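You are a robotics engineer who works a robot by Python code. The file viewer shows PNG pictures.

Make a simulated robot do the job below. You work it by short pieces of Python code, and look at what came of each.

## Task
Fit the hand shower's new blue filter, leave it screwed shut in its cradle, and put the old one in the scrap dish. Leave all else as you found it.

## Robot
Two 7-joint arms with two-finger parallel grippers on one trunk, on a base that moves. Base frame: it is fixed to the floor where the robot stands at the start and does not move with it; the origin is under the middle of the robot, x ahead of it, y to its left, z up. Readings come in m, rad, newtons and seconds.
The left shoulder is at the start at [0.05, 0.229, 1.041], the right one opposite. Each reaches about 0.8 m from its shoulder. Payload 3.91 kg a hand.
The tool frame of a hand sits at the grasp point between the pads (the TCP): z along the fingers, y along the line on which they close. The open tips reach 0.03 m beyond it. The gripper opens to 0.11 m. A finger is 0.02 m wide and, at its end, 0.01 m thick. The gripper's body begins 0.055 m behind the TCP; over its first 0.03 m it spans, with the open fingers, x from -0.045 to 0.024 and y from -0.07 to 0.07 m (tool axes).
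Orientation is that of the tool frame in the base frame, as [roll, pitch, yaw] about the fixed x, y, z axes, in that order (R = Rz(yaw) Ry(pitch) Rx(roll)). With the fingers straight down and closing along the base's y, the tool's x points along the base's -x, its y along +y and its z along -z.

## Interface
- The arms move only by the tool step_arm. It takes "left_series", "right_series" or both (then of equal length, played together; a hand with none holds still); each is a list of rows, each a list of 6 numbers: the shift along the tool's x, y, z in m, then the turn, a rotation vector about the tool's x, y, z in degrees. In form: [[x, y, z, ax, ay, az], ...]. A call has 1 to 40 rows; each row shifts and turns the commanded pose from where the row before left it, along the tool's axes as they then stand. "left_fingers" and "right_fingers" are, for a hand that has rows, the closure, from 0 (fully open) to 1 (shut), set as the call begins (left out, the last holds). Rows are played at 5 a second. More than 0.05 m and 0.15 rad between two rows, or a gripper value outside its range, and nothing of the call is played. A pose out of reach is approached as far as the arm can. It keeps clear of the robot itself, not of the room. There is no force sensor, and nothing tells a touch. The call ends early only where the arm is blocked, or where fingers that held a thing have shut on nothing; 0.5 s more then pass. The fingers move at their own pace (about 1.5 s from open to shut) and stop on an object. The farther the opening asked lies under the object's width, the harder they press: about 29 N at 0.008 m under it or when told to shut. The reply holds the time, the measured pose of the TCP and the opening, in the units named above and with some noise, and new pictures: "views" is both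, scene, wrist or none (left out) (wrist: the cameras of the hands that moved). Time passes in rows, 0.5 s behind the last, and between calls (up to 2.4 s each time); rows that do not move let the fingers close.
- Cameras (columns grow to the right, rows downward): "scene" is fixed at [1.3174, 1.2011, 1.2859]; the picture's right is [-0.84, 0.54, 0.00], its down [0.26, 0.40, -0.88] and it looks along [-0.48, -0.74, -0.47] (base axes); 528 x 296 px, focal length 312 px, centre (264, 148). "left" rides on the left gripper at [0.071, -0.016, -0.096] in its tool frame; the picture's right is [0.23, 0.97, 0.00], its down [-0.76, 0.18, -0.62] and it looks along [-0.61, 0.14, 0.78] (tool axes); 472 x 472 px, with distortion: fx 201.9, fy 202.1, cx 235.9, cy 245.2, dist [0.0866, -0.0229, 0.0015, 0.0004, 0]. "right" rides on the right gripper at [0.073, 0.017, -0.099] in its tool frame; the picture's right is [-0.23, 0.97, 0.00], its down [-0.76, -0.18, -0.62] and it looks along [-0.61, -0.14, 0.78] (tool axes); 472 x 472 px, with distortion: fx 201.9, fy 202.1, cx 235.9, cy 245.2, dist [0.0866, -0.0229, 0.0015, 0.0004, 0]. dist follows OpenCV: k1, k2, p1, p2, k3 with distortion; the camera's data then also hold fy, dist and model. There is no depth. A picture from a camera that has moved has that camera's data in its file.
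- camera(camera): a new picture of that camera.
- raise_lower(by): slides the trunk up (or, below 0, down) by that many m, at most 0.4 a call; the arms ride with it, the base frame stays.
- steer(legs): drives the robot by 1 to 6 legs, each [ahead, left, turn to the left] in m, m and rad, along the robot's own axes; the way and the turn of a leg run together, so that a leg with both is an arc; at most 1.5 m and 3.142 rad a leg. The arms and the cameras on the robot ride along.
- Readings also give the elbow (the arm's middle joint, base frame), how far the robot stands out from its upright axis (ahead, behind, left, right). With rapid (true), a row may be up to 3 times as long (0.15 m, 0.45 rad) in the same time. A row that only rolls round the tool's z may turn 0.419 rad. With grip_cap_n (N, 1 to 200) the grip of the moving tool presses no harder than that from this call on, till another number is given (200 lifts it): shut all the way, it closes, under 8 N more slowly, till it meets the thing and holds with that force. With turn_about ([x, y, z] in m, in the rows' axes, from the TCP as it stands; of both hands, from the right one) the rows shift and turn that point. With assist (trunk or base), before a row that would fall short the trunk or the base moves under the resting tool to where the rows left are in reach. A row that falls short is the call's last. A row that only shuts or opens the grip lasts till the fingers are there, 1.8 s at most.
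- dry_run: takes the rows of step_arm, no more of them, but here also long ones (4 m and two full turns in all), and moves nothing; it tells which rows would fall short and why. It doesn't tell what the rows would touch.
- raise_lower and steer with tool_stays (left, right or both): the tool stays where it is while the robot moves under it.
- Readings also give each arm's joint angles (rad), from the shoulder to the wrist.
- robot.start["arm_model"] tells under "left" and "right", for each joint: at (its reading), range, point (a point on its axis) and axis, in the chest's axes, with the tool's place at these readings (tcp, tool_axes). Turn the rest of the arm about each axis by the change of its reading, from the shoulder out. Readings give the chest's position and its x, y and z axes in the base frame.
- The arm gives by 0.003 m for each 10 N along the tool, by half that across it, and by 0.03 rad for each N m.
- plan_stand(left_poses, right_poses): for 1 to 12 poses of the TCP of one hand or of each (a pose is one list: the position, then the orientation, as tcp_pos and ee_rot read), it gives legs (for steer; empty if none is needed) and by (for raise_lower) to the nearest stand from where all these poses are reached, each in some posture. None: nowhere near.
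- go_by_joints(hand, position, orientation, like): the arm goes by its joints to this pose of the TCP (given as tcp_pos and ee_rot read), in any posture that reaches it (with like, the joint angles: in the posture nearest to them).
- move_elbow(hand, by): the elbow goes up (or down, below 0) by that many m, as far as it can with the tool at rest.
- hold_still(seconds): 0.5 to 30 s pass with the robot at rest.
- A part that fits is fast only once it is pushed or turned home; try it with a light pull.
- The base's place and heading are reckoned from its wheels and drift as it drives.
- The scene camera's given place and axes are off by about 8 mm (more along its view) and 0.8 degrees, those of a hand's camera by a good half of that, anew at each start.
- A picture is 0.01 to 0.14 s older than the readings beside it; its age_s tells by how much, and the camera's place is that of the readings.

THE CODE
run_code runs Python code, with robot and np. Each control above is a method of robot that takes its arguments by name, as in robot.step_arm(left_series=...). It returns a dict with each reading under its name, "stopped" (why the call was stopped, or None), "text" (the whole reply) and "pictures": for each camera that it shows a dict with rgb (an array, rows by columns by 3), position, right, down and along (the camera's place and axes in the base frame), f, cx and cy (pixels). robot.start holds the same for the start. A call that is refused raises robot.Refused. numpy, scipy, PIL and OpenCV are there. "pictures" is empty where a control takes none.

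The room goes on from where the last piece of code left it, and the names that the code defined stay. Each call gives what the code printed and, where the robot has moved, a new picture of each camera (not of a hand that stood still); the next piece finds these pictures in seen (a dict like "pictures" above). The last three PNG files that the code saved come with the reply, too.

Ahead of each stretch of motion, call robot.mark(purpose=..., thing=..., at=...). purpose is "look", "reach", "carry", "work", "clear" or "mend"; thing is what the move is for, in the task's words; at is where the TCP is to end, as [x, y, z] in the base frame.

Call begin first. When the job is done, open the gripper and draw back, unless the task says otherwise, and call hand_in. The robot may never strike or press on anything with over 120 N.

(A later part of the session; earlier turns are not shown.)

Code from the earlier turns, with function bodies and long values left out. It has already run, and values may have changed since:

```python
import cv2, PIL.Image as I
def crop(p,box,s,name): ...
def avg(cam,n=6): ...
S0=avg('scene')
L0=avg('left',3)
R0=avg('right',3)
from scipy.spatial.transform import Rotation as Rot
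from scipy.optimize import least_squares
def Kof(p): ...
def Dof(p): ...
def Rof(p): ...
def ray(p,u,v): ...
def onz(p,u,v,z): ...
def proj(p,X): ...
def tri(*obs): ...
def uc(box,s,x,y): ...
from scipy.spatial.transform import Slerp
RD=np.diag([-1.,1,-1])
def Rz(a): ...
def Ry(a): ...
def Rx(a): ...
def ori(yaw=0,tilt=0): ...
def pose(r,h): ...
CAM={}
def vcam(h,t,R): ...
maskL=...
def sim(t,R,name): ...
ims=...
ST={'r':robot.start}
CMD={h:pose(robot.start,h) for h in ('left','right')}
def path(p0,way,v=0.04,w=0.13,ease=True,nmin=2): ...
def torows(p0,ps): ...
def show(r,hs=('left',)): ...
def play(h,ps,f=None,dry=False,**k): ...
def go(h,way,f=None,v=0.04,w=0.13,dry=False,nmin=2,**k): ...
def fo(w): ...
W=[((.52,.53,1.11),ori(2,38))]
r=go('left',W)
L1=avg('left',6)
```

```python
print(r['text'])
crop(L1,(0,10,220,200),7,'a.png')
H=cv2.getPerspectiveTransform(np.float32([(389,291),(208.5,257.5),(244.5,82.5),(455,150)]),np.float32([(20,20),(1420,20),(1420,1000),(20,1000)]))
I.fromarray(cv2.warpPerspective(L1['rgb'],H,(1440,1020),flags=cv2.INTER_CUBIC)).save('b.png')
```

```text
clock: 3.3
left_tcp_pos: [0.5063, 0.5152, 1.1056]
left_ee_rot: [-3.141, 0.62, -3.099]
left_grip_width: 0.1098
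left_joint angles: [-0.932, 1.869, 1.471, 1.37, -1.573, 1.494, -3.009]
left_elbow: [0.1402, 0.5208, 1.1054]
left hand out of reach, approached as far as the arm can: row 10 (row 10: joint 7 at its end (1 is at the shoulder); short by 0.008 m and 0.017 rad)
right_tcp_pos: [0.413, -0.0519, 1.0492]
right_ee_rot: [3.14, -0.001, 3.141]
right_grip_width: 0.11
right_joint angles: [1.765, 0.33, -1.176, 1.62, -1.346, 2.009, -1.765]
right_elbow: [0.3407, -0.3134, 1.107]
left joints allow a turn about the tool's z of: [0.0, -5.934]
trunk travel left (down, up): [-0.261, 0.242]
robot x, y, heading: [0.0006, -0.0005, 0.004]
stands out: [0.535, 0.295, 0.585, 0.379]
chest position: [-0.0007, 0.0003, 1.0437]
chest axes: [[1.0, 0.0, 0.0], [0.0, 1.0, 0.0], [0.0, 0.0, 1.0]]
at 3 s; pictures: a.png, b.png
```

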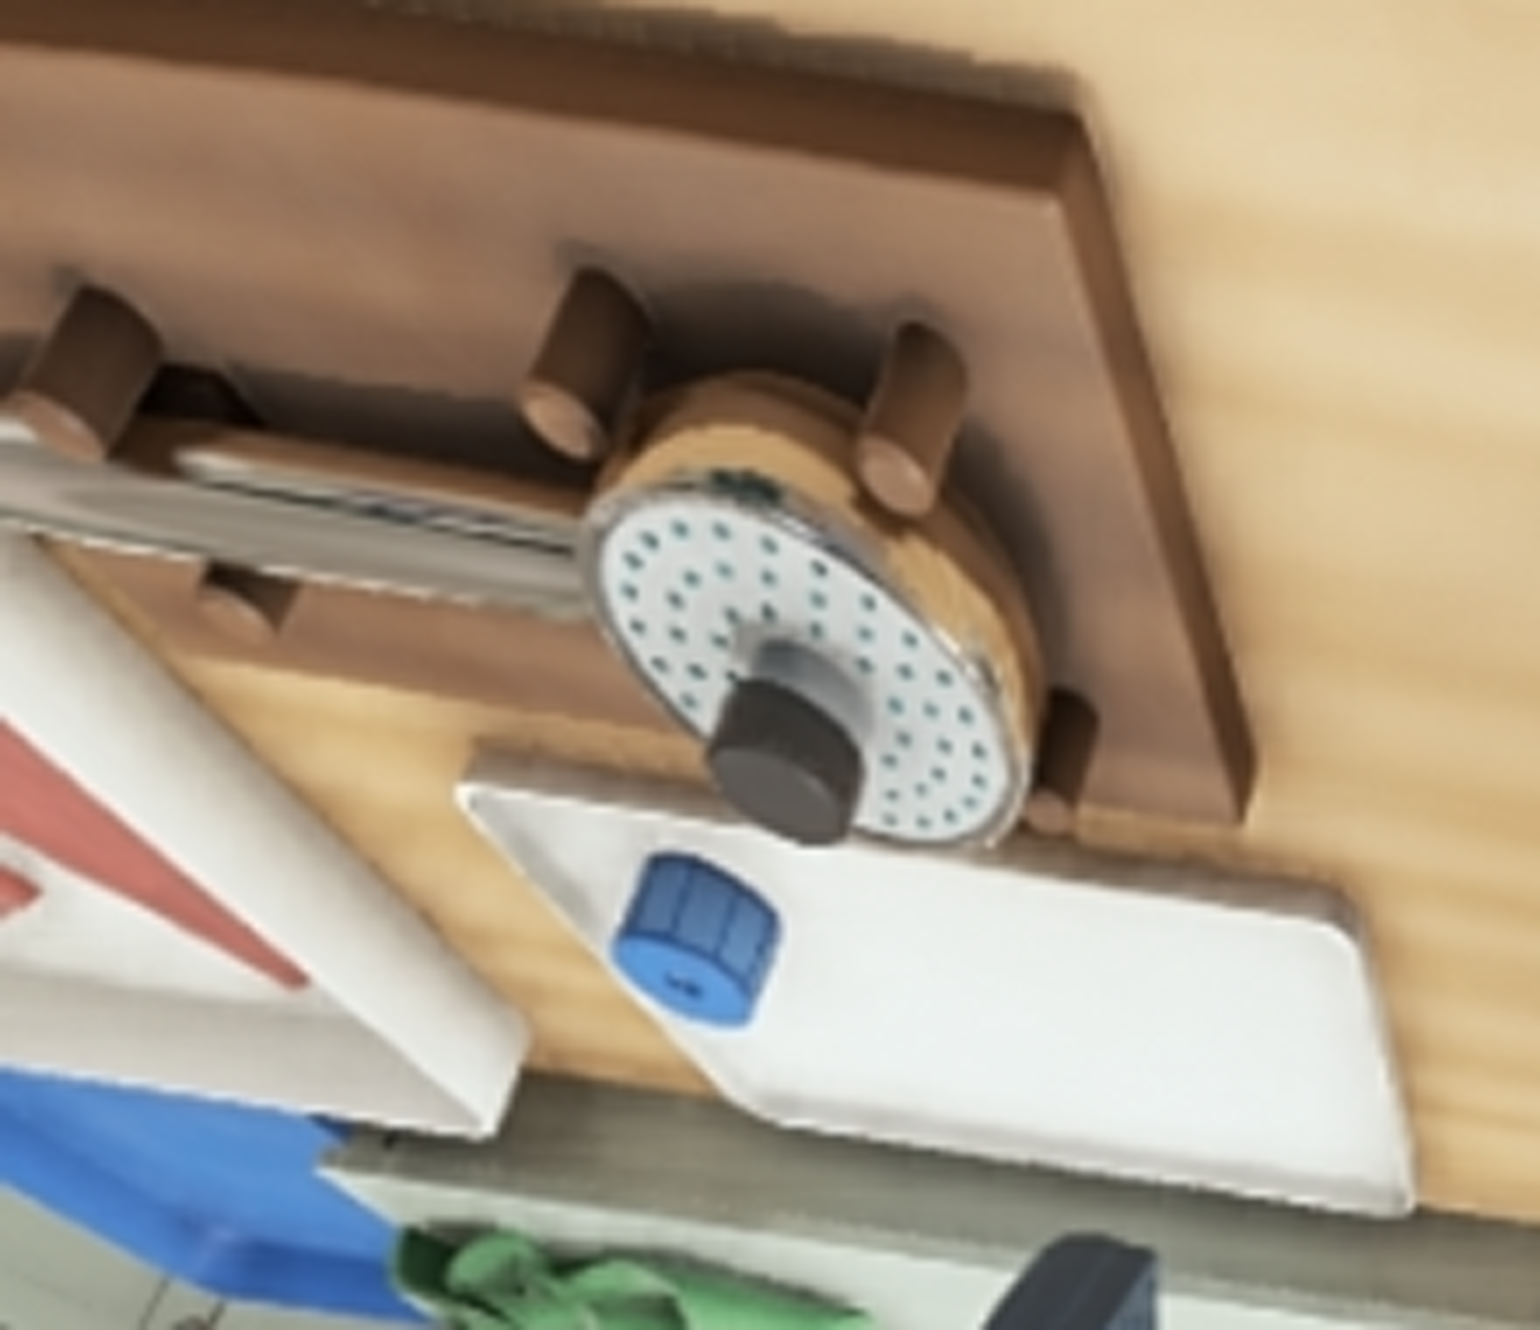

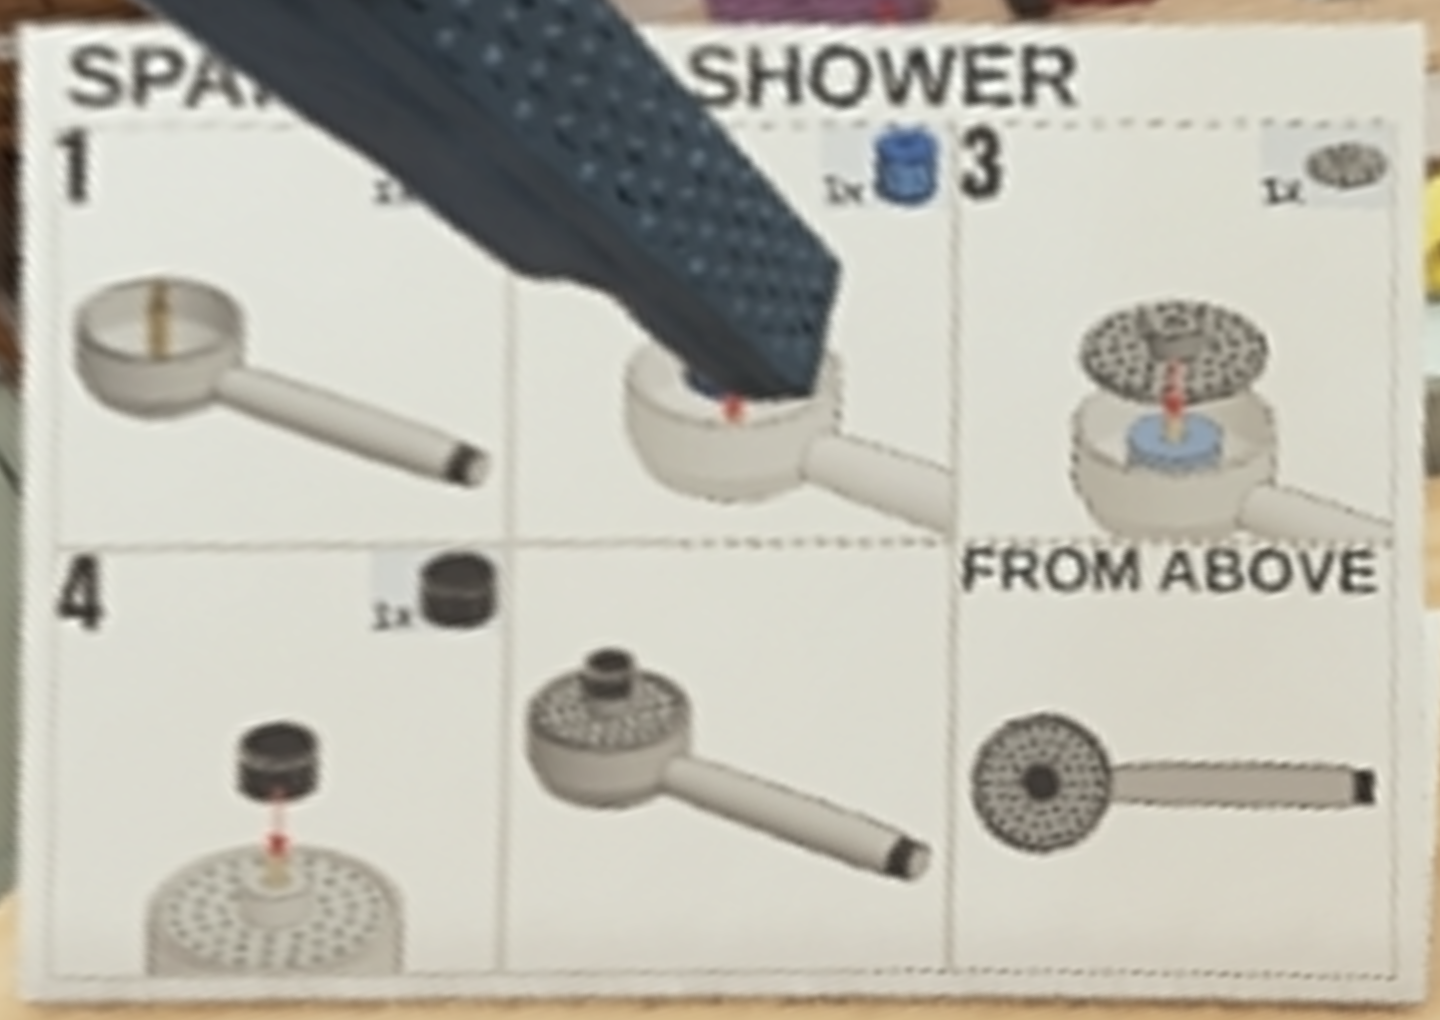

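```python
l1=lambda x,y:(L1,*uc((0,10),7,x,y)); s0=lambda x,y:(S0,*uc((200,70),9,x,y)); l0=lambda x,y:(L0,*uc((0,100),3,x,y)); r0=lambda x,y:(R0,*uc((100,100),4,x,y))
print('cr corner',tri(l1(1057,203),l0(749,518)),tri(l1(1057,203),s0(1008,425)))
print('post',tri(l1(560,418),r0(1450,587)))
print('knob top',tri(l1(773,797),s0(783,245)))
print('filt top',tri(l1(682,982),s0(275,405)))
print('cr far',tri(l1(1240,822),s0(785,525)))
print('tray',tri(l1(1350,935),s0(745,595)))
print('sheet',tri((L1,455,150),l0(1277,612)))
print('sheet top',tri((L1,208.5,257.5),(S0,*uc((0,0),3,899,202))),tri((L1,389,291),(S0,*uc((0,0),3,1330,347))))
AM=robot.start['arm_model']
def fk(h,q,full=False):
    m=AM[h];R=np.eye(3);t=np.zeros(3);pts=[]
    for i in range(7):
        a=np.array(m['axis'][i]);p=np.array(m['point'][i]);pts.append(R@p+t)
        Ri=Rot.from_rotvec(a/np.linalg.norm(a)*(q[i]-m['at'][i])).as_matrix()
        t=t+R@(p-Ri@p);R=R@Ri
    T=R@np.array(m['tcp'])+t;RR=R@np.array(m['tool_axes']).T
    return (T,RR,np.array(pts)) if full else (T,RR)
print(fk('left',r['left_joint angles'])[0]+r['chest position'])
```

```text
cr corner (array([0.6201, 0.383 , 0.8093]), array([0.0044, 0.0044])) (array([0.5966, 0.3971, 0.8446]), array([0.0051, 0.0051]))
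post (array([0.6589, 0.2942, 0.8584]), array([0.0017, 0.0017]))
knob top (array([0.6711, 0.3442, 0.9182]), array([0.002, 0.002]))
filt top (array([0.8475, 0.2423, 0.8528]), array([0.0007, 0.0007]))
cr far (array([0.724 , 0.4185, 0.8395]), array([0.0043, 0.0043]))
tray (array([0.7625, 0.4462, 0.8312]), array([0.0042, 0.0042]))
sheet (array([0.6634, 0.9804, 0.7662]), array([0.0037, 0.0037]))
sheet top (array([0.7573, 0.5153, 1.0685]), array([0.0011, 0.0011])) (array([0.7809, 0.9351, 1.0684]), array([0.011, 0.011]))
[0.5066 0.5155 1.1083]
at 3 s; pictures: none, as the robot has not moved
```

```python
crop(L0,(0,0,472,200),3,'a.png');crop(R0,(0,0,472,200),3,'b.png')
S1=avg('scene');crop(S1,(250,0,528,160),5,'c.png')
print(tri((L0,92,12),(R0,178,15)))
for u in (0,100,200,300,400,470): print(onz(L0,u,0,0),onz(L0,u,0,0.3))
```

```text
(array([ 0.1968, -0.1509,  0.3366]), array([0.006, 0.006]))
[ 0.2282 -0.637   0.    ] [ 0.2308 -0.4106  0.3   ]
[ 0.1491 -0.2748  0.    ] [ 0.1717 -0.1399  0.3   ]
[0.0629 0.0823 0.    ] [0.1072 0.127  0.3   ]
[-0.0196  0.4416  0.    ] [0.0456 0.3956 0.3   ]
[-0.0993  0.7993  0.    ] [-0.014   0.6629  0.3   ]
[-0.1623  1.0511  0.    ] [-0.0611  0.8511  0.3   ]
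at 3 s; pictures: a.png, b.png, c.png
```

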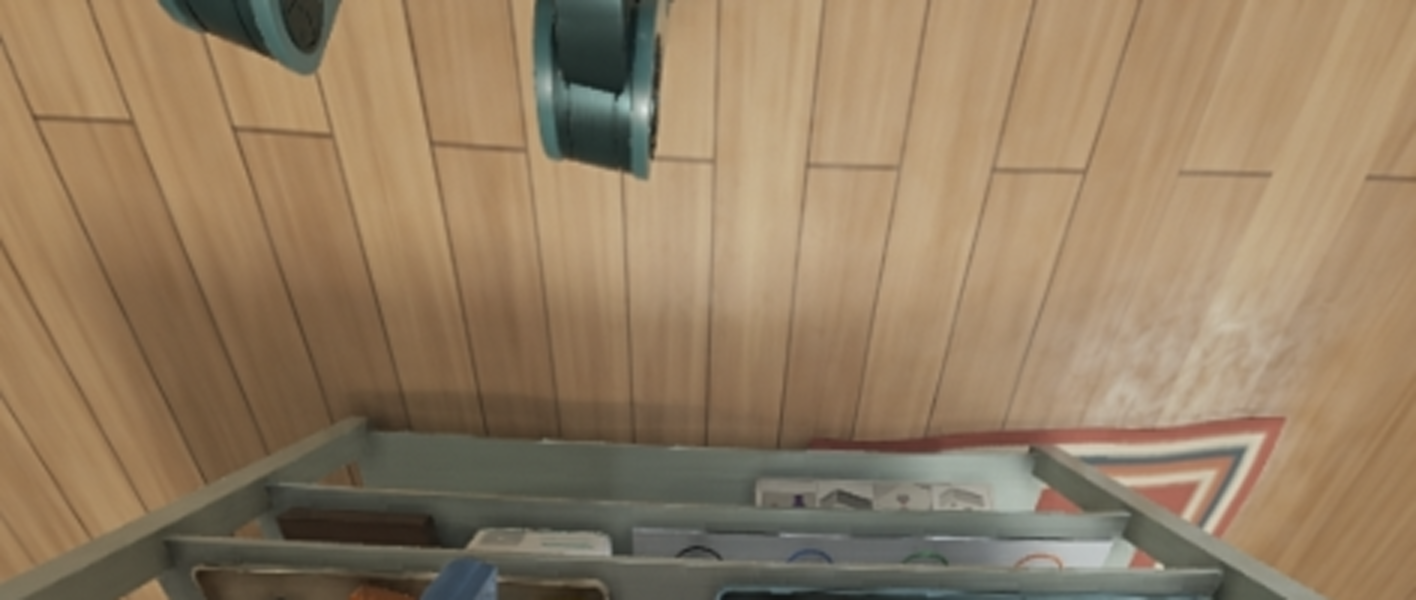

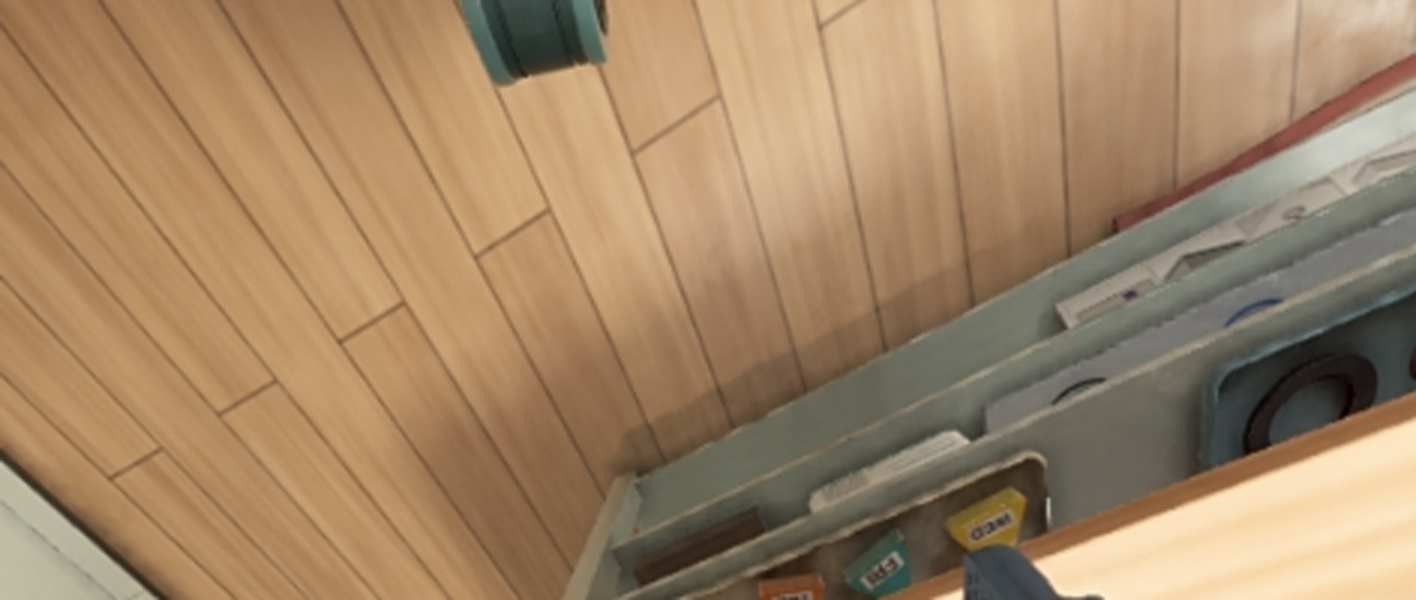

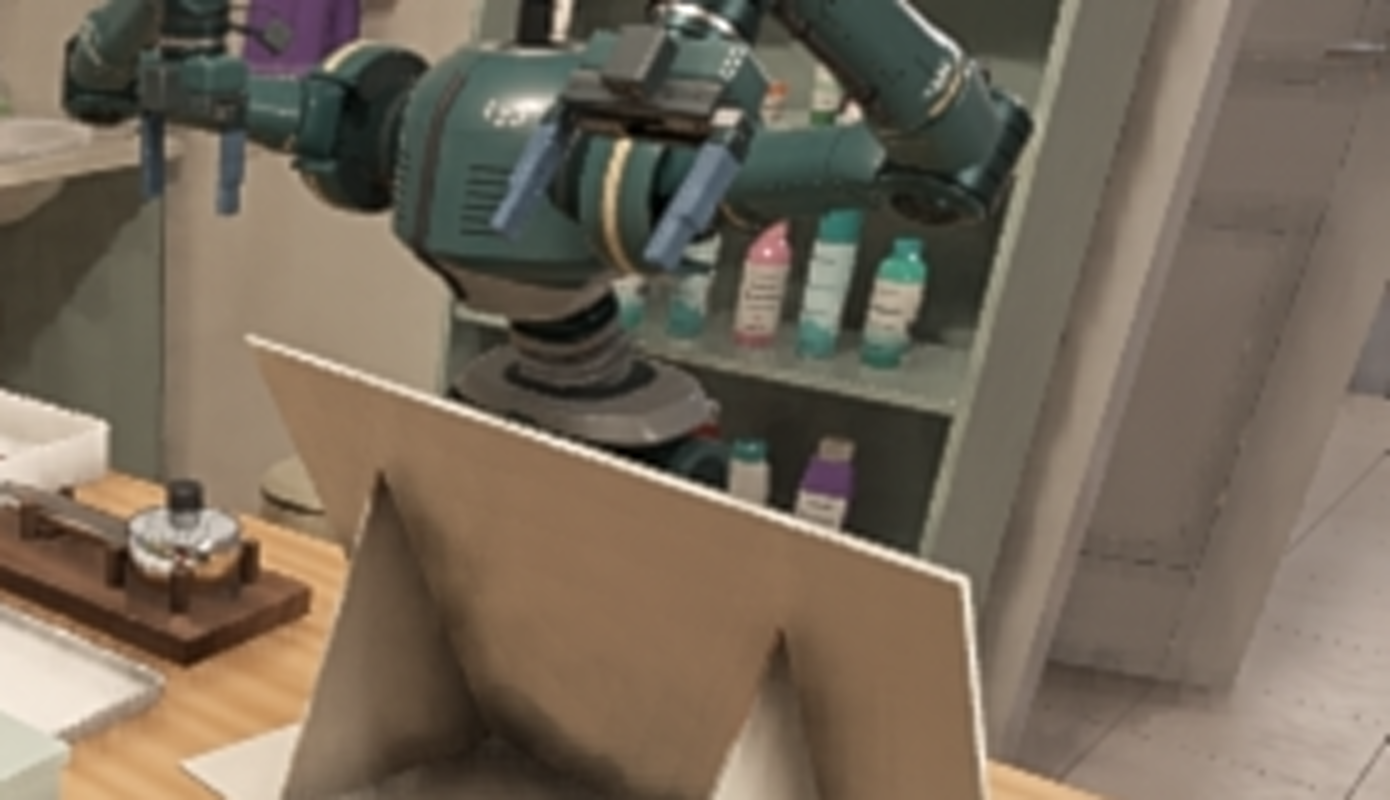

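```python
def ik(h,t,R,base,cz,q0,reg=0.003):
    B=Rz(np.degrees(base[2]));tt=B.T@(np.array(t)-[base[0],base[1],cz]);RR=B.T@R
    lo,hi=np.array(AM[h]['range']).T;q0=np.clip(q0,lo+1e-4,hi-1e-4)
    def f(q):
        T,M=fk(h,q);return np.r_[(T-tt)*5,Rot.from_matrix(M@RR.T).as_rotvec(),reg*(q-q0)]
    s=least_squares(f,q0,bounds=(lo,hi));return s.x,round(np.linalg.norm(s.fun[:3])/5,4),round(np.linalg.norm(s.fun[3:6]),4)
for j4 in (0.035,.3,.6,.9,1.2):
    q=np.array(AM['right']['at']);q[3]=j4;P=fk('right',q,True)[2];print(j4,np.linalg.norm(P[5]-P[1]))
TA=10.8
def uv(u,v,z=0): return Rz(TA)@np.array([u,v,z])
b=np.r_[uv(.26,.22)[:2],np.radians(TA+9)];print(b)
tl,Rl=pose(r,'left');q=np.array(r['left_joint angles'])
for s in np.linspace(0,1,4):
    q,e1,e2=ik('left',tl,Rl,(0,0,0),1.043+.09*s,q);print(q,e1,e2)
for s in np.linspace(0,1,6):
    q,e1,e2=ik('left',tl,Rl,b*s,1.133,q);print(q,e1,e2)
for yaw in (0,45,90):print('L',ik('left',(.68,.335,.88),ori(yaw),b,1.133,q))
q=np.array(r['right_joint angles'])
for t in [(.68,.335,1.0),(.68,.335,.92),(.68,.335,.88),(.855,.235,.85),uv(.87,.15,.84),uv(.88,.23,.84)]:
    q,e1,e2=ik('right',t,ori(20),b,1.133,q);print('R',q,e1,e2)
```

```text
0.035 0.6106136688420347
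0.3 0.6091419077067721
0.6 0.5946011184597497
0.9 0.5667108679361836
1.2 0.5260981421119194
[0.2142 0.2648 0.3456]
[-0.9215  1.8625  1.4542  1.3813 -1.5714  1.4879 -3.002 ] 0.0003 0.0026
[-0.9629  1.8127  1.4311  1.4464 -1.579   1.4233 -2.9867] 0.0 0.0
[-1.0052  1.7691  1.4044  1.5032 -1.5912  1.3543 -2.9705] 0.0 0.0
[-1.0485  1.7323  1.3745  1.5496 -1.6058  1.2816 -2.9564] 0.0 0.0
[-1.0485  1.7323  1.3745  1.5496 -1.6058  1.2816 -2.9564] 0.0 0.0
[-1.0381  1.7476  1.3803  1.7979 -1.6348  1.2989 -2.7512] 0.0 0.0
[-1.0255  1.8003  1.3914  2.0063 -1.6484  1.3165 -2.55  ] 0.0 0.0
[-1.0079  1.8913  1.4113  2.1824 -1.6465  1.333  -2.3434] 0.0 0.0
[-0.9819  2.0246  1.4445  2.3273 -1.6266  1.3456 -2.1249] 0.0 0.0
[-0.9428  2.2037  1.4963  2.4382 -1.5852  1.3503 -1.8921] 0.0 0.0
L (array([-1.1519,  2.5656,  1.0145,  2.0308, -1.4288,  0.6775, -2.1404]), np.float64(0.1545), np.float64(0.4668))
L (array([-1.1519,  2.5656,  1.0146,  2.0309, -1.4288,  0.6775, -1.3551]), np.float64(0.1545), np.float64(0.4668))
L (array([-1.1519,  2.5656,  1.0146,  2.0309, -1.4287,  0.6774, -0.5698]), np.float64(0.1545), np.float64(0.4669))
R [ 1.5257  0.4828 -1.3327  1.6753 -1.5885  1.7907 -1.9592] 0.0 0.0
R [ 1.396   0.4987 -1.417   1.6898 -1.7153  1.6571 -1.9719] 0.0 0.0
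R [ 1.3333  0.4966 -1.4589  1.6714 -1.7784  1.5886 -1.9837] 0.0 0.0
R [ 1.3373  0.5304 -1.4384  1.0273 -1.7498  1.478  -2.6531] 0.0 0.0
R [ 1.3284  0.3703 -1.4554  0.9964 -1.7749  1.4704 -2.5217] 0.0 0.0
R [ 1.3539  0.0768 -1.4589  0.6538 -1.7776  1.4565 -2.5683] 0.0 0.0
at 3 s; pictures: none, as the robot has not moved
```

```python
rng=np.random.default_rng(0)
lo,hi=np.array(AM['left']['range']).T
for i in range(14):
    q,e1,e2=ik('left',(.68,.335,.88),ori(0),b,1.133,rng.uniform(lo,hi))
    if e1<1e-3 and e2<1e-2: print(q,fk('left',q,True)[2][3])
```

```text
[ 1.943  -0.2884 -2.3654  1.2002  2.3673 -0.9753  0.7316] [0.3283 0.1274 0.0934]
[ 1.3679 -0.0685 -1.4979  1.2003 -1.7909  1.5772 -2.2264] [ 0.3519  0.188  -0.0606]
[ 1.5855 -0.0865 -1.8093  1.2003 -1.4688  1.3529 -2.2131] [ 0.3572  0.1829 -0.0002]
[ 0.8871 -0.2963 -0.7622  1.2001  0.4594 -2.0071  0.575 ] [ 0.2859  0.1254 -0.1735]
[ 0.9459 -0.2427 -0.8635  1.2001  0.6052 -1.9662  0.6509] [ 0.2987  0.1398 -0.1634]
[ 1.2736 -0.0817 -1.3627  1.2001  1.209  -1.6712  0.8868] [ 0.3451  0.1843 -0.086 ]
at 3 s; pictures: none, as the robot has not moved
```

```python
tS,RS=np.array([.40,.22,1.09]),ori(-30,25)
qS,e1,e2=ik('left',tS,RS,(0,0,0),1.133,np.array([1.5,.8,-1.5,1.8,-1.5,1.6,-2.4]));print(qS,e1,e2)
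q0=np.array([-1.0485,1.7323,1.3745,1.5496,-1.6058,1.2816,-2.9564])
for s in np.linspace(0,1,7):
    T,R,P=fk('left',q0+(qS-q0)*s,True);print(T+[0,0,1.133],P[3]+[0,0,1.133])
B=Rz(np.degrees(b[2]));p=vcam('left',B@tS+[b[0],b[1],0],B@RS);print(proj(p,[(.68,.335,.9),(.855,.235,.85),(.82,.37,.82)]))
```

```text
[ 1.7092  1.156  -1.2377  2.2078 -1.4779  1.532  -2.5834] 0.0 0.0
[0.5063 0.5152 1.1056] [0.1119 0.5318 1.1642]
[0.4688 0.5179 1.102 ] [0.08   0.5373 1.1567]
[0.4481 0.4906 1.0821] [0.0674 0.5391 1.131 ]
[0.4446 0.4301 1.0668] [0.0811 0.5367 1.1038]
[0.4432 0.3487 1.0682] [0.1167 0.5298 1.0932]
[0.4284 0.2703 1.0805] [0.1595 0.5189 1.1112]
[0.4  0.22 1.09] [0.1899 0.5051 1.1591]
[[ 84.5983 173.0866]
 [ 97.4014 207.3615]
 [149.1046 194.9496]]
at 3 s; pictures: none, as the robot has not moved
```

```python
def rpy(R): return [float(x) for x in Rot.from_matrix(R).as_euler('xyz')]
def fl(x): return [float(a) for a in x]
def sync(r,hs=('left','right')):
    ST['r']=r
    for h in hs: CMD[h]=pose(r,h)
robot.mark(purpose='reach',thing='hand shower',at=[.62,.355,1.05])
r=robot.raise_lower(by=0.09,tool_stays='both');print(r['stopped'],r['chest position'],r['left_joint angles'],r['right_joint angles'])
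r=robot.go_by_joints(hand='left',position=fl(tS),orientation=rpy(RS),like=fl(qS));print(r['text']);sync(r)
```

```text
None [0.0003, -0.0001, 1.1293] [-1.038, 1.74, 1.374, 1.541, -1.6, 1.288, -2.96] [1.609, 0.387, -1.269, 1.761, -1.471, 1.874, -1.747]
clock: 10.6
left_tcp_pos: [0.401, 0.22, 1.0903]
left_ee_rot: [-3.14, 0.437, 2.617]
left_grip_width: 0.1098
left_joint angles: [-0.387, 2.136, 0.689, 2.204, -1.192, 1.038, -2.712]
left_elbow: [0.1331, 0.4845, 1.2879]
right_tcp_pos: [0.414, -0.0507, 1.049]
right_ee_rot: [3.14, -0.001, 3.141]
right_grip_width: 0.11
right_joint angles: [1.606, 0.389, -1.271, 1.765, -1.475, 1.871, -1.747]
right_elbow: [0.3428, -0.3289, 1.1487]
trunk travel left (down, up): [-0.351, 0.152]
robot x, y, heading: [0.0006, -0.0005, 0.004]
stands out: [0.458, 0.295, 0.556, 0.391]
chest position: [-0.0002, -0.0004, 1.1315]
chest axes: [[1.0, 0.0, 0.0], [0.0, 1.0, 0.0001], [0.0, -0.0001, 1.0]]
at 11 s; pictures: scene, left
```

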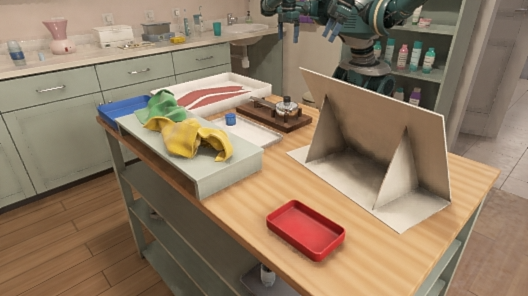

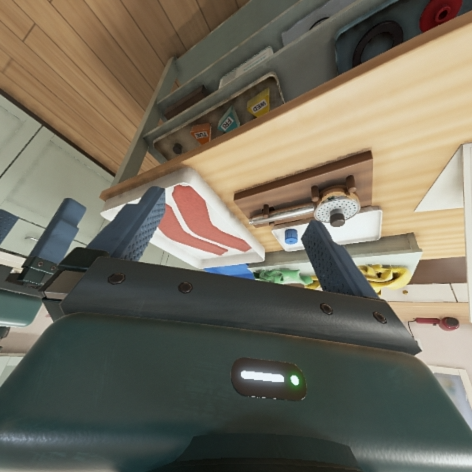

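```python
L2=avg('left',6);crop(L2,(220,130,440,290),7,'a.png')
```

```text
at 11 s; pictures: a.png
```

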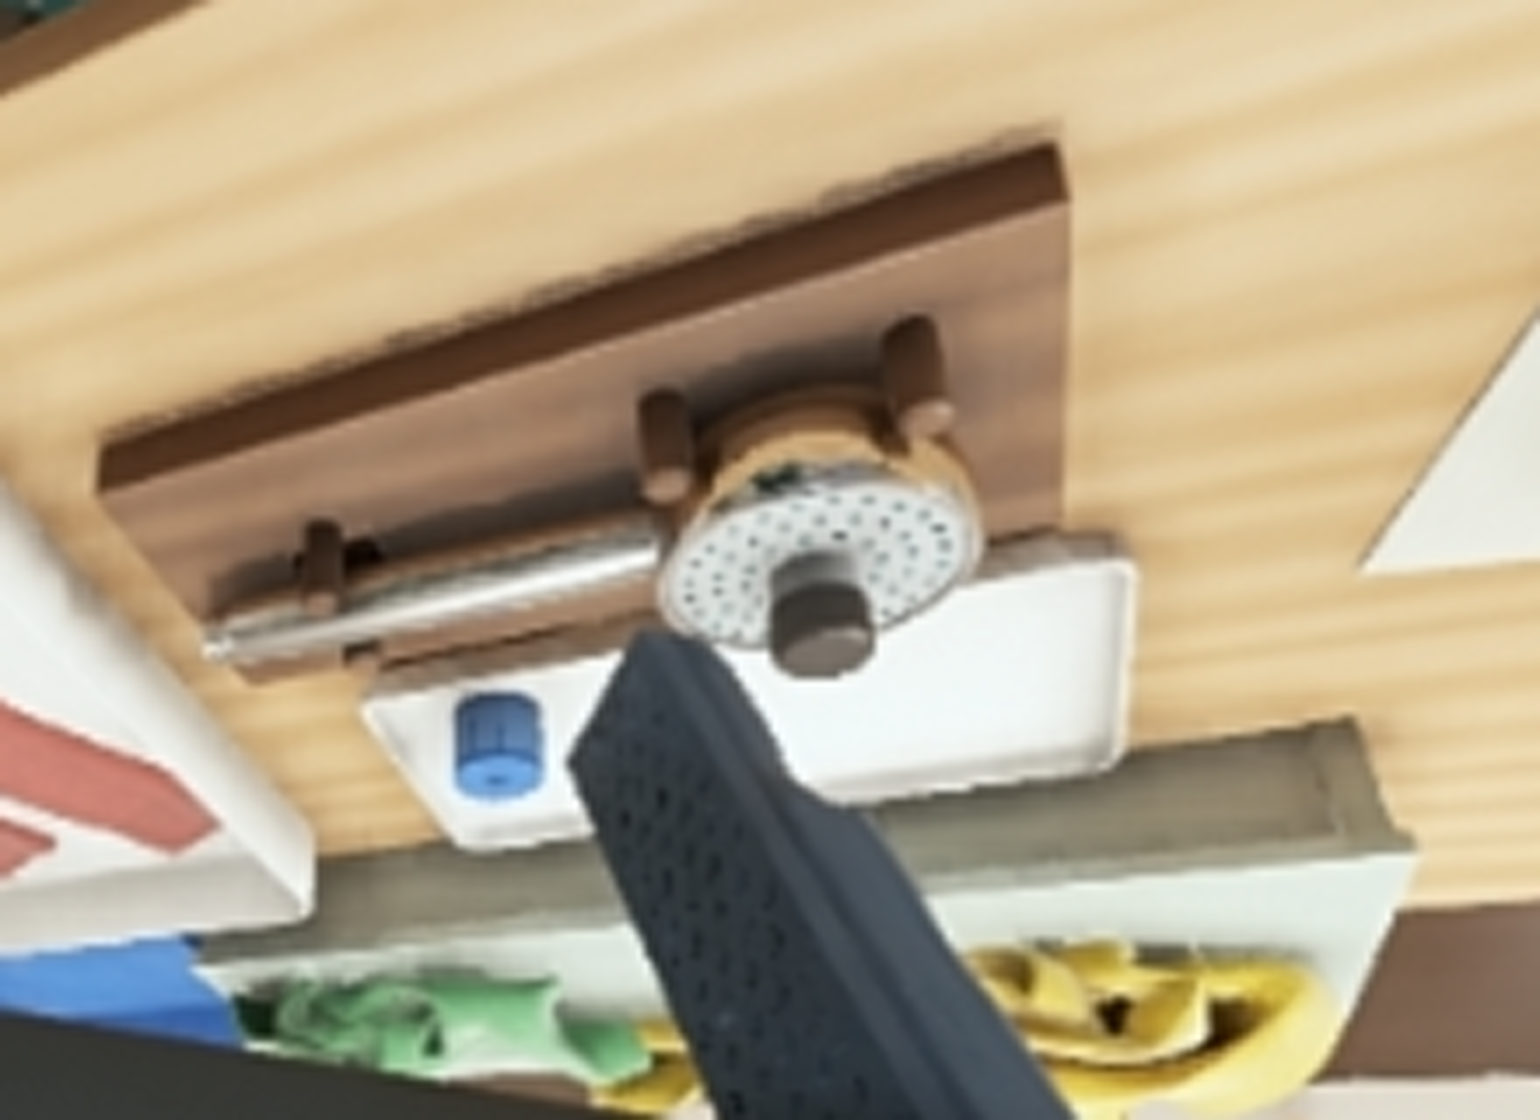

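```python
l2=lambda x,y:(L2,*uc((220,130),7,x,y))
print('cr corner',tri(l1(1057,203),l2(1068,203)),'bottom',tri(l1(1082,115),l2(1055,143)))
print('post',tri(l1(560,418),l2(667,483)))
print('knob top',tri(l1(773,797),l2(824,650)))
print('filt top',tri(l1(682,982),l2(498,778)))
print('cr far',tri(l1(1240,822),l2(1062,530)))
print('tray',tri(l1(1350,935),l2(1130,567)),tri(l1(462,795),l2(365,708)),tri(l1(1408,1210),l2(1120,765)))
print('easel top', onz(L1,208.5,257.5,1.065),onz(L1,389,291,1.065), 'bottom',onz(L1,244.5,82.5,.81),onz(L1,455,150,.81))
```

```text
cr corner (array([0.6258, 0.3803, 0.8085]), array([0.0001, 0.0001])) bottom (array([0.6243, 0.3805, 0.7871]), array([0.0004, 0.0004]))
post (array([0.6739, 0.2837, 0.8441]), array([0.0005, 0.0005]))
knob top (array([0.7065, 0.3241, 0.8897]), array([0.0016, 0.0016]))
filt top (array([0.8925, 0.217 , 0.8235]), array([0.0011, 0.0011]))
cr far (array([0.7612, 0.4072, 0.812 ]), array([0.0016, 0.0016]))
tray (array([0.8054, 0.4378, 0.8002]), array([0.0007, 0.0007])) (array([0.8603, 0.1613, 0.7998]), array([0.0008, 0.0008])) (array([0.9477, 0.4661, 0.8048]), array([0.0005, 0.0005]))
easel top [0.7689 0.5165 1.065 ] [0.7703 0.9105 1.065 ] bottom [0.6351 0.5172 0.81  ] [0.6347 0.9217 0.81  ]
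at 11 s; pictures: none, as the robot has not moved
```

```python
R1=avg('right',2);crop(R1,(0,0,472,200),3,'a.png')
print(onz(R0,180,26,.35),onz(R1,180,0,.39))
print([Rz(-TA)@onz(L2,u,v,.787) for u,v in ((105,200),(300,95),(460,35))], Rz(-TA)@onz(L2,172,57,0))
```

```text
[ 0.2121 -0.1541  0.35  ] [ 0.1805 -0.1314  0.39  ]
[array([ 0.5671, -0.4135,  0.787 ]), array([0.5352, 0.1643, 0.787 ]), array([0.5559, 0.3417, 0.787 ])] [ 0.5567 -0.3789  0.    ]
at 11 s; pictures: a.png
```

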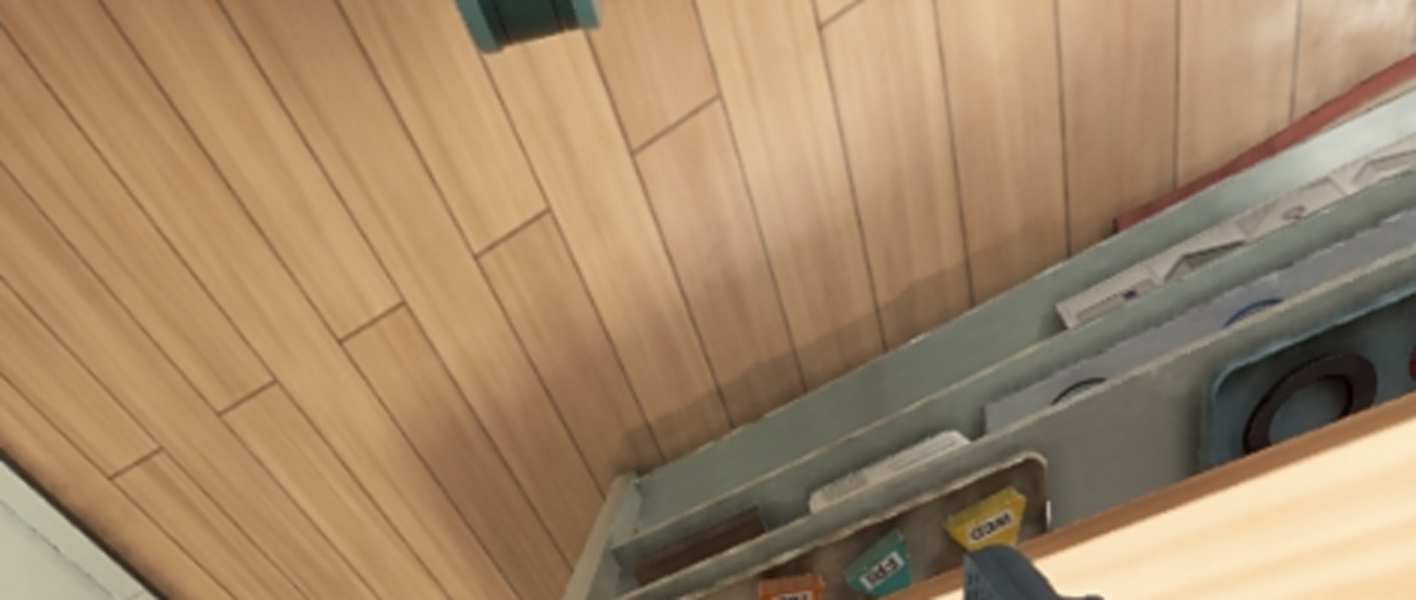

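```python
def leg(b0,b1):
    th=b1[2]-b0[2];d=Rz(-np.degrees(b0[2]+th/2))@np.r_[np.array(b1[:2])-b0[:2],0];d=d/np.sinc(th/2/np.pi);return [float(d[0]),float(d[1]),float(th)]
b=np.r_[uv(.282,.205)[:2],np.radians(TA+10)]
lg=leg(np.array(r['robot x, y, heading']),b);print(b,lg)
robot.mark(purpose='reach',thing="hand shower's nut",at=fl(Rz(TA+10)@[.414,-.051,1.049]+[b[0],b[1],0]))
r=robot.steer(legs=[lg]);print(r['text']);sync(r)
R2=avg('right');L3=avg('left');S2=avg('scene')
```

```text
[0.2386 0.2542 0.363 ] [0.28198874660354256, 0.20811926480356352, 0.35902848441482055]
clock: 17.5
left_tcp_pos: [0.5269, 0.5645, 1.0891]
left_ee_rot: [-3.141, 0.439, 2.946]
left_grip_width: 0.1098
left_joint angles: [-0.386, 2.136, 0.689, 2.206, -1.194, 1.038, -2.71]
left_elbow: [0.1854, 0.7264, 1.2906]
right_tcp_pos: [0.6271, 0.3114, 1.049]
right_ee_rot: [-3.141, 0.001, -2.812]
right_grip_width: 0.11
right_joint angles: [1.606, 0.389, -1.271, 1.765, -1.475, 1.871, -1.747]
right_elbow: [0.6515, 0.0265, 1.1454]
trunk travel left (down, up): [-0.352, 0.151]
robot x, y, heading: [0.2187, 0.2233, 0.331]
stands out: [0.458, 0.295, 0.556, 0.391]
chest position: [0.2205, 0.2259, 1.1319]
chest axes: [[0.9459, 0.3246, 0.0], [-0.3246, 0.9459, 0.0], [0.0, 0.0, 1.0]]
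stopped in leg 1: the robot was blocked (the scanner: something stands in the base's way); the commanded pose is now the measured one
at 17 s; pictures: scene, right, left
```

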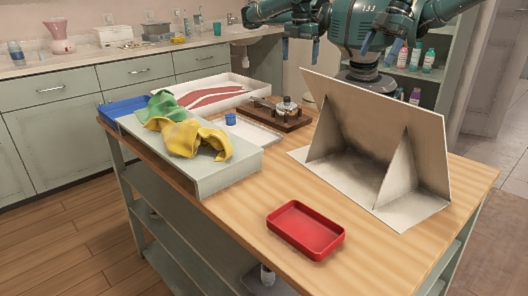

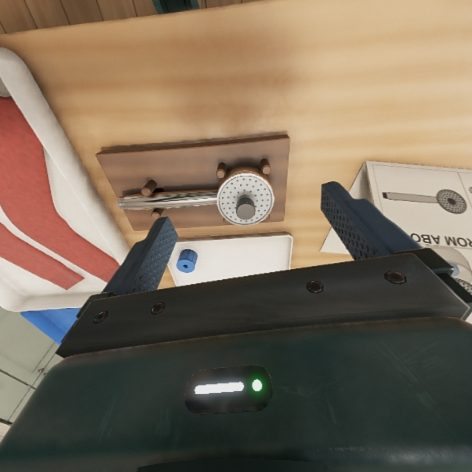

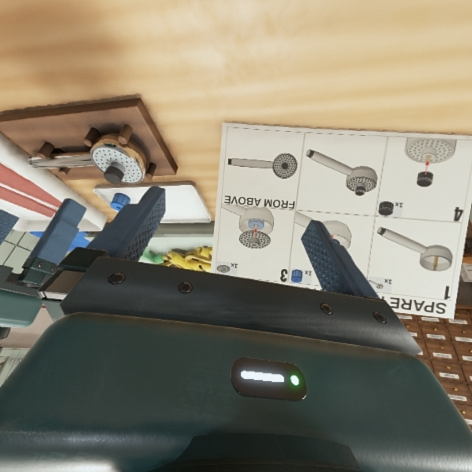

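```python
crop(R2,(160,120,310,290),8,'a.png');crop(L3,(50,85,210,235),8,'b.png')
```

```text
at 17 s; pictures: a.png, b.png
```

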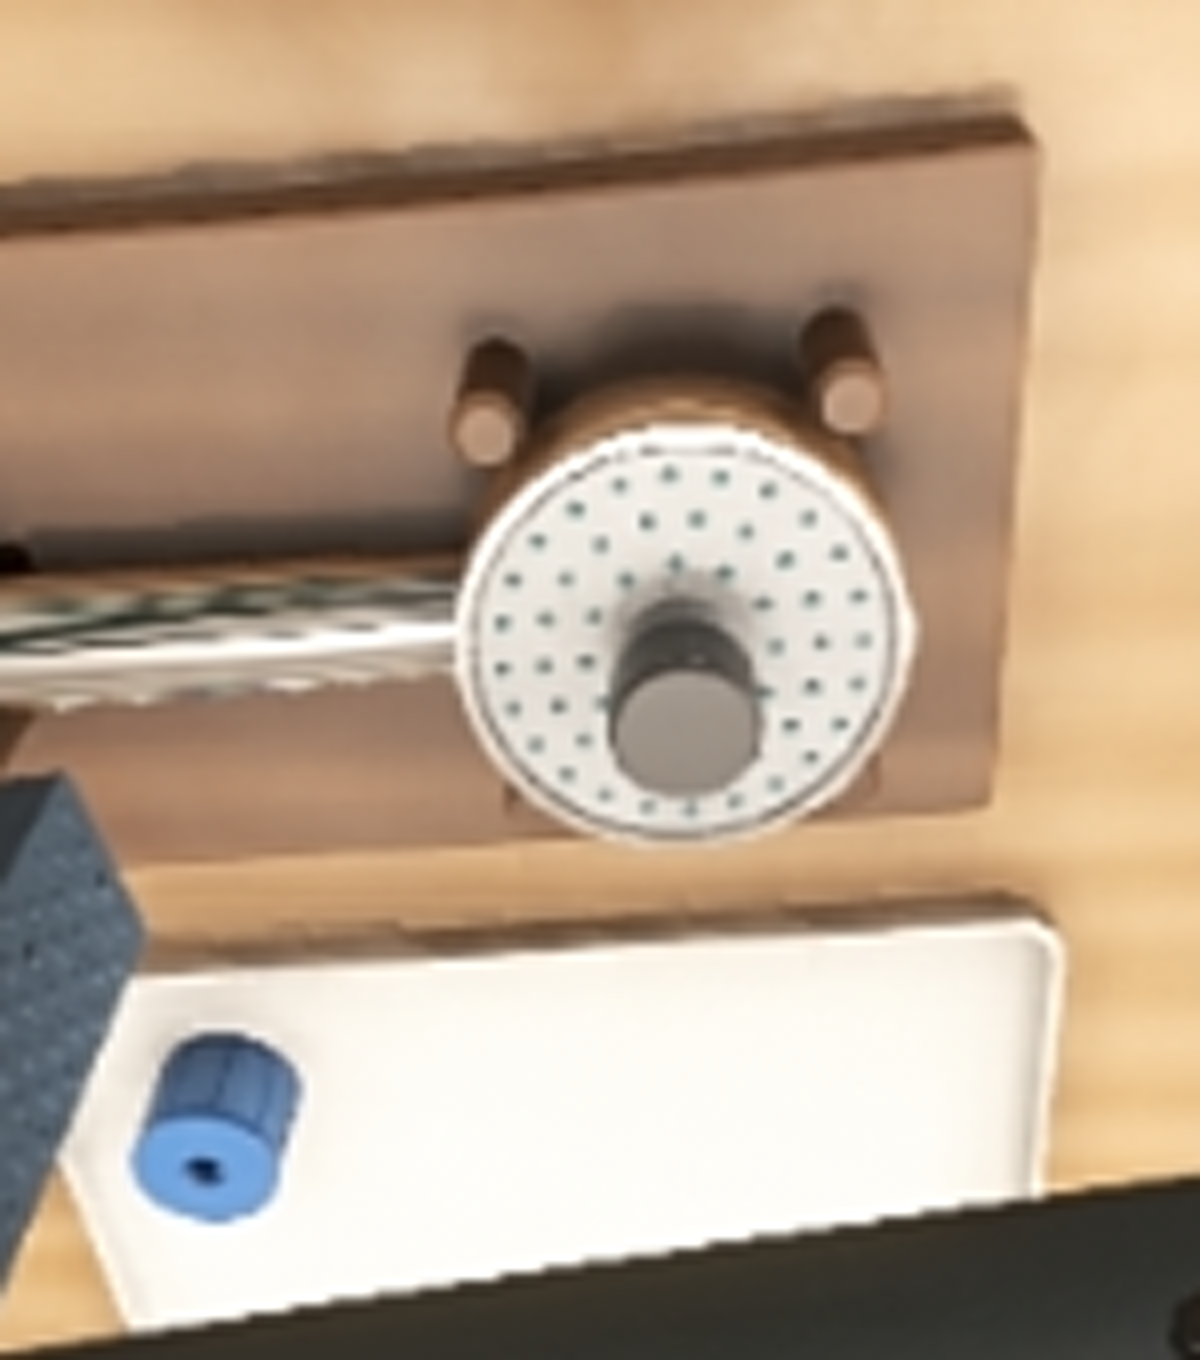

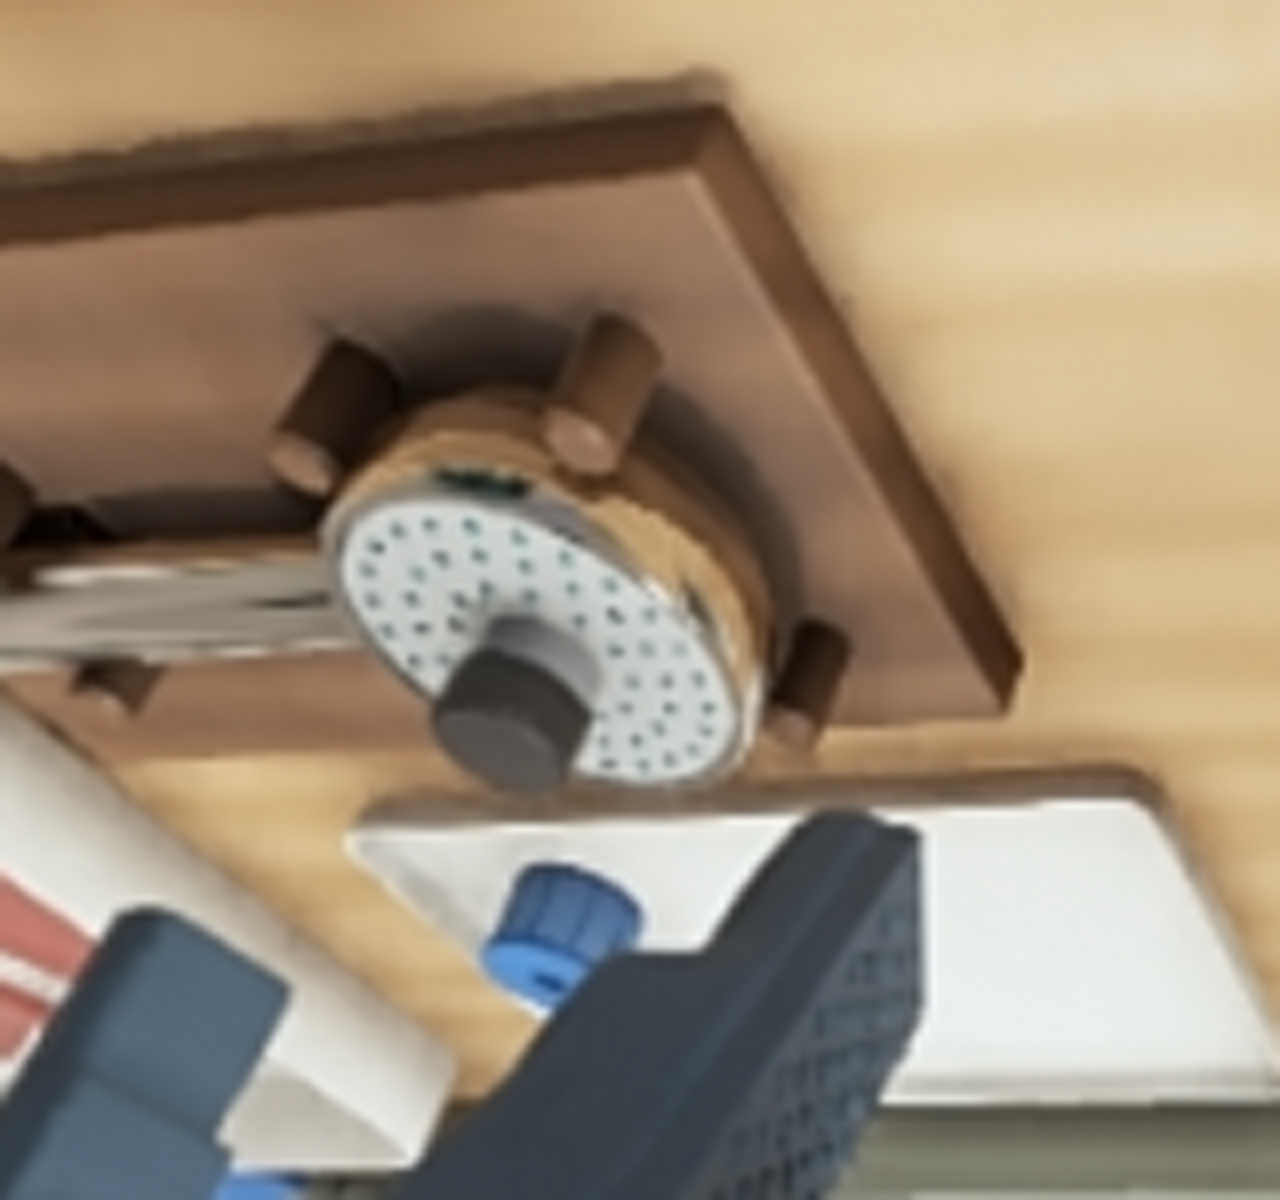

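```python
r2=lambda x,y:(R2,*uc((160,120),8,x,y)); l3=lambda x,y:(L3,*uc((50,85),8,x,y))
print('corner',tri(r2(1038,145),l3(692,173)),tri(r2(1018,113),l3(722,103)))
print('post',tri(r2(487,435),l3(303,463)),tri(r2(852,404),l3(580,440)))
print('knob',tri(r2(686,735),l3(502,750)))
print('filt',tri(r2(203,1170),l3(548,978)))
print('far',tri(r2(990,804),l3(1005,712)))
from scipy import ndimage as ndi
def dots(p,c,rad,thr=12,sig=0.8):
    im=p['rgb'].astype(float);red=im[...,0]
    k=int(sig*6)|1;k=max(k,5)
    bg=cv2.morphologyEx(ndi.gaussian_filter(red,.5),cv2.MORPH_CLOSE,cv2.getStructuringElement(cv2.MORPH_ELLIPSE,(k,k)))
    d=bg-red;g=ndi.gaussian_filter(d,sig)
    teal=im[...,1]-im[...,0];teal=ndi.gaussian_filter(teal,sig)-ndi.gaussian_filter(teal,sig*3)
    m=(g==ndi.maximum_filter(g,int(sig*4)|1))&(g>thr)&(teal>0.5)
    out=[];w=int(np.ceil(sig*2))
    for y,x in zip(*np.nonzero(m)):
        if np.hypot(x-c[0],y-c[1])>rad or min(x,y)<w or max(x,y)>470-w: continue
        W=np.clip(d[y-w:y+w+1,x-w:x+w+1]-0.25*d[y,x],0,None);yy,xx=np.mgrid[y-w:y+w+1,x-w:x+w+1]
        out.append(((W*xx).sum()/W.sum(),(W*yy).sum()/W.sum()))
    return np.array(out)
D=dots(R2,(245,199),24.5);print(len(D))
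P=np.array([onz(R2,u,v,.86) for u,v in D]);c=onz(R2,*uc((160,120),8,682,654),.86)
rr=np.hypot(*(P-c)[:,:2].T);aa=np.degrees(np.arctan2(*(P-c)[:,1::-1].T))
for lo_,hi_ in ((0,.021),(.021,.029),(.029,.04)):
    m=(rr>lo_)&(rr<hi_);o=np.argsort(aa[m]);print(rr[m][o]*1000,aa[m][o].round(1))
```

```text
corner (array([0.609 , 0.3857, 0.8311]), array([0.0027, 0.0027])) (array([0.6079, 0.3859, 0.8107]), array([0.0028, 0.0028]))
post (array([0.6565, 0.2942, 0.8615]), array([0.0026, 0.0026])) (array([0.6447, 0.3569, 0.8613]), array([0.0023, 0.0023]))
knob (array([0.6888, 0.3322, 0.903 ]), array([0.0024, 0.0024]))
filt (array([0.8668, 0.2281, 0.8382]), array([0.002, 0.002]))
far (array([0.7386, 0.4109, 0.8298]), array([0.0012, 0.0012]))
54
[18.521  18.6133 18.7904 18.8259 15.5184 15.9976 18.183   6.4426 18.2989 18.095 ] [-168.  -138.1 -108.6  -79.6  -46.8   67.5  100.6  115.2  130.5  161. ]
[26.677  27.3041 27.0311 26.9901 27.2646 26.8528 26.6039 26.8881 26.946  26.6941 26.7914 26.5969 26.4812 26.6612] [-178.1 -158.8 -138.7 -118.9  -99.6  -79.2  -59.7  -40.    61.    80.7  101.   120.9  141.4  161.5]
[35.1104 38.7231 35.1087 39.7091 35.2919 35.4953 35.5666 35.1637 35.1589 35.1419 35.4497 35.2057 34.9055 34.4936 35.9013 35.6785 35.0947 36.099
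 35.344  34.9822 34.8746 34.88   34.9364 34.7277 39.1813 35.1129 39.8695 34.7064 39.3121] [-168.7 -165.3 -153.8 -149.2 -138.7 -123.7 -109.2  -94.8  -79.3  -64.7  -49.6  -34.9  -19.7   -4.7   10.7   25.5   40.6   55.4   70.2   85.3  100.3
  115.5  131.1  145.9  156.3  161.4  167.3  176.1  177.2]
at 17 s; pictures: none, as the robot has not moved
```

```python
def ysteps(t0,y0,t1,y1):
    n=max(1,int(np.ceil(abs(y1-y0)/90)));t0=np.array(t0,float);t1=np.array(t1,float)
    return [(t0+(t1-t0)*i/n,ori(y0+(y1-y0)*i/n)) for i in range(1,n+1)]
def gos(h,way,**k):
    d=go(h,way,dry=True,**{a:b for a,b in k.items() if a in('v','w','nmin')})
    if 'short' in d and 'would fall short' in d: raise RuntimeError(d)
    return go(h,way,**k)
W1=ysteps(CMD['right'][0],19,(.672,.326,1.005),-110)
W2=ysteps((.672,.326,1.005),-110,(.69,.332,.96),-250)
print(go('right',W1+W2,dry=True,w=.145))
robot.mark(purpose='reach',thing="hand shower's nut",at=[.69,.332,.92])
r=gos('right',W1,f=fo(.06),w=.14)
R3=avg('right');R3['pose']=pose(r,'right');print(r['text'])
```

```text
every row is in reach
t 21.6 stopped None
right [0.6732 0.3267 1.0049] err mm [ 1.2  0.7 -0.1] rot err [-0.09  0.25  0.19] w 0.0596 q [1.698, 0.384, -1.541, 1.602, -1.445, 1.646, 0.33] elb [0.6524, 0.0266, 1.1695]
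clock: 21.6
left_tcp_pos: [0.5269, 0.5645, 1.0891]
left_ee_rot: [-3.141, 0.439, 2.946]
left_grip_width: 0.1098
left_joint angles: [-0.386, 2.136, 0.689, 2.206, -1.194, 1.038, -2.71]
left_elbow: [0.1854, 0.7264, 1.2906]
right_tcp_pos: [0.6732, 0.3267, 1.0049]
right_ee_rot: [-3.138, 0.003, 1.225]
right_grip_width: 0.0596
right_joint angles: [1.698, 0.384, -1.541, 1.602, -1.445, 1.646, 0.33]
right_elbow: [0.6524, 0.0266, 1.1695]
right joints allow a turn about the tool's z of: [2.618, -3.316]
trunk travel left (down, up): [-0.352, 0.151]
robot x, y, heading: [0.2187, 0.2233, 0.331]
stands out: [0.547, 0.295, 0.556, 0.384]
chest position: [0.2206, 0.2258, 1.1321]
chest axes: [[0.9459, 0.3246, 0.0], [-0.3246, 0.9459, 0.0001], [0.0, 0.0, 1.0]]
at 22 s; pictures: scene, right
```

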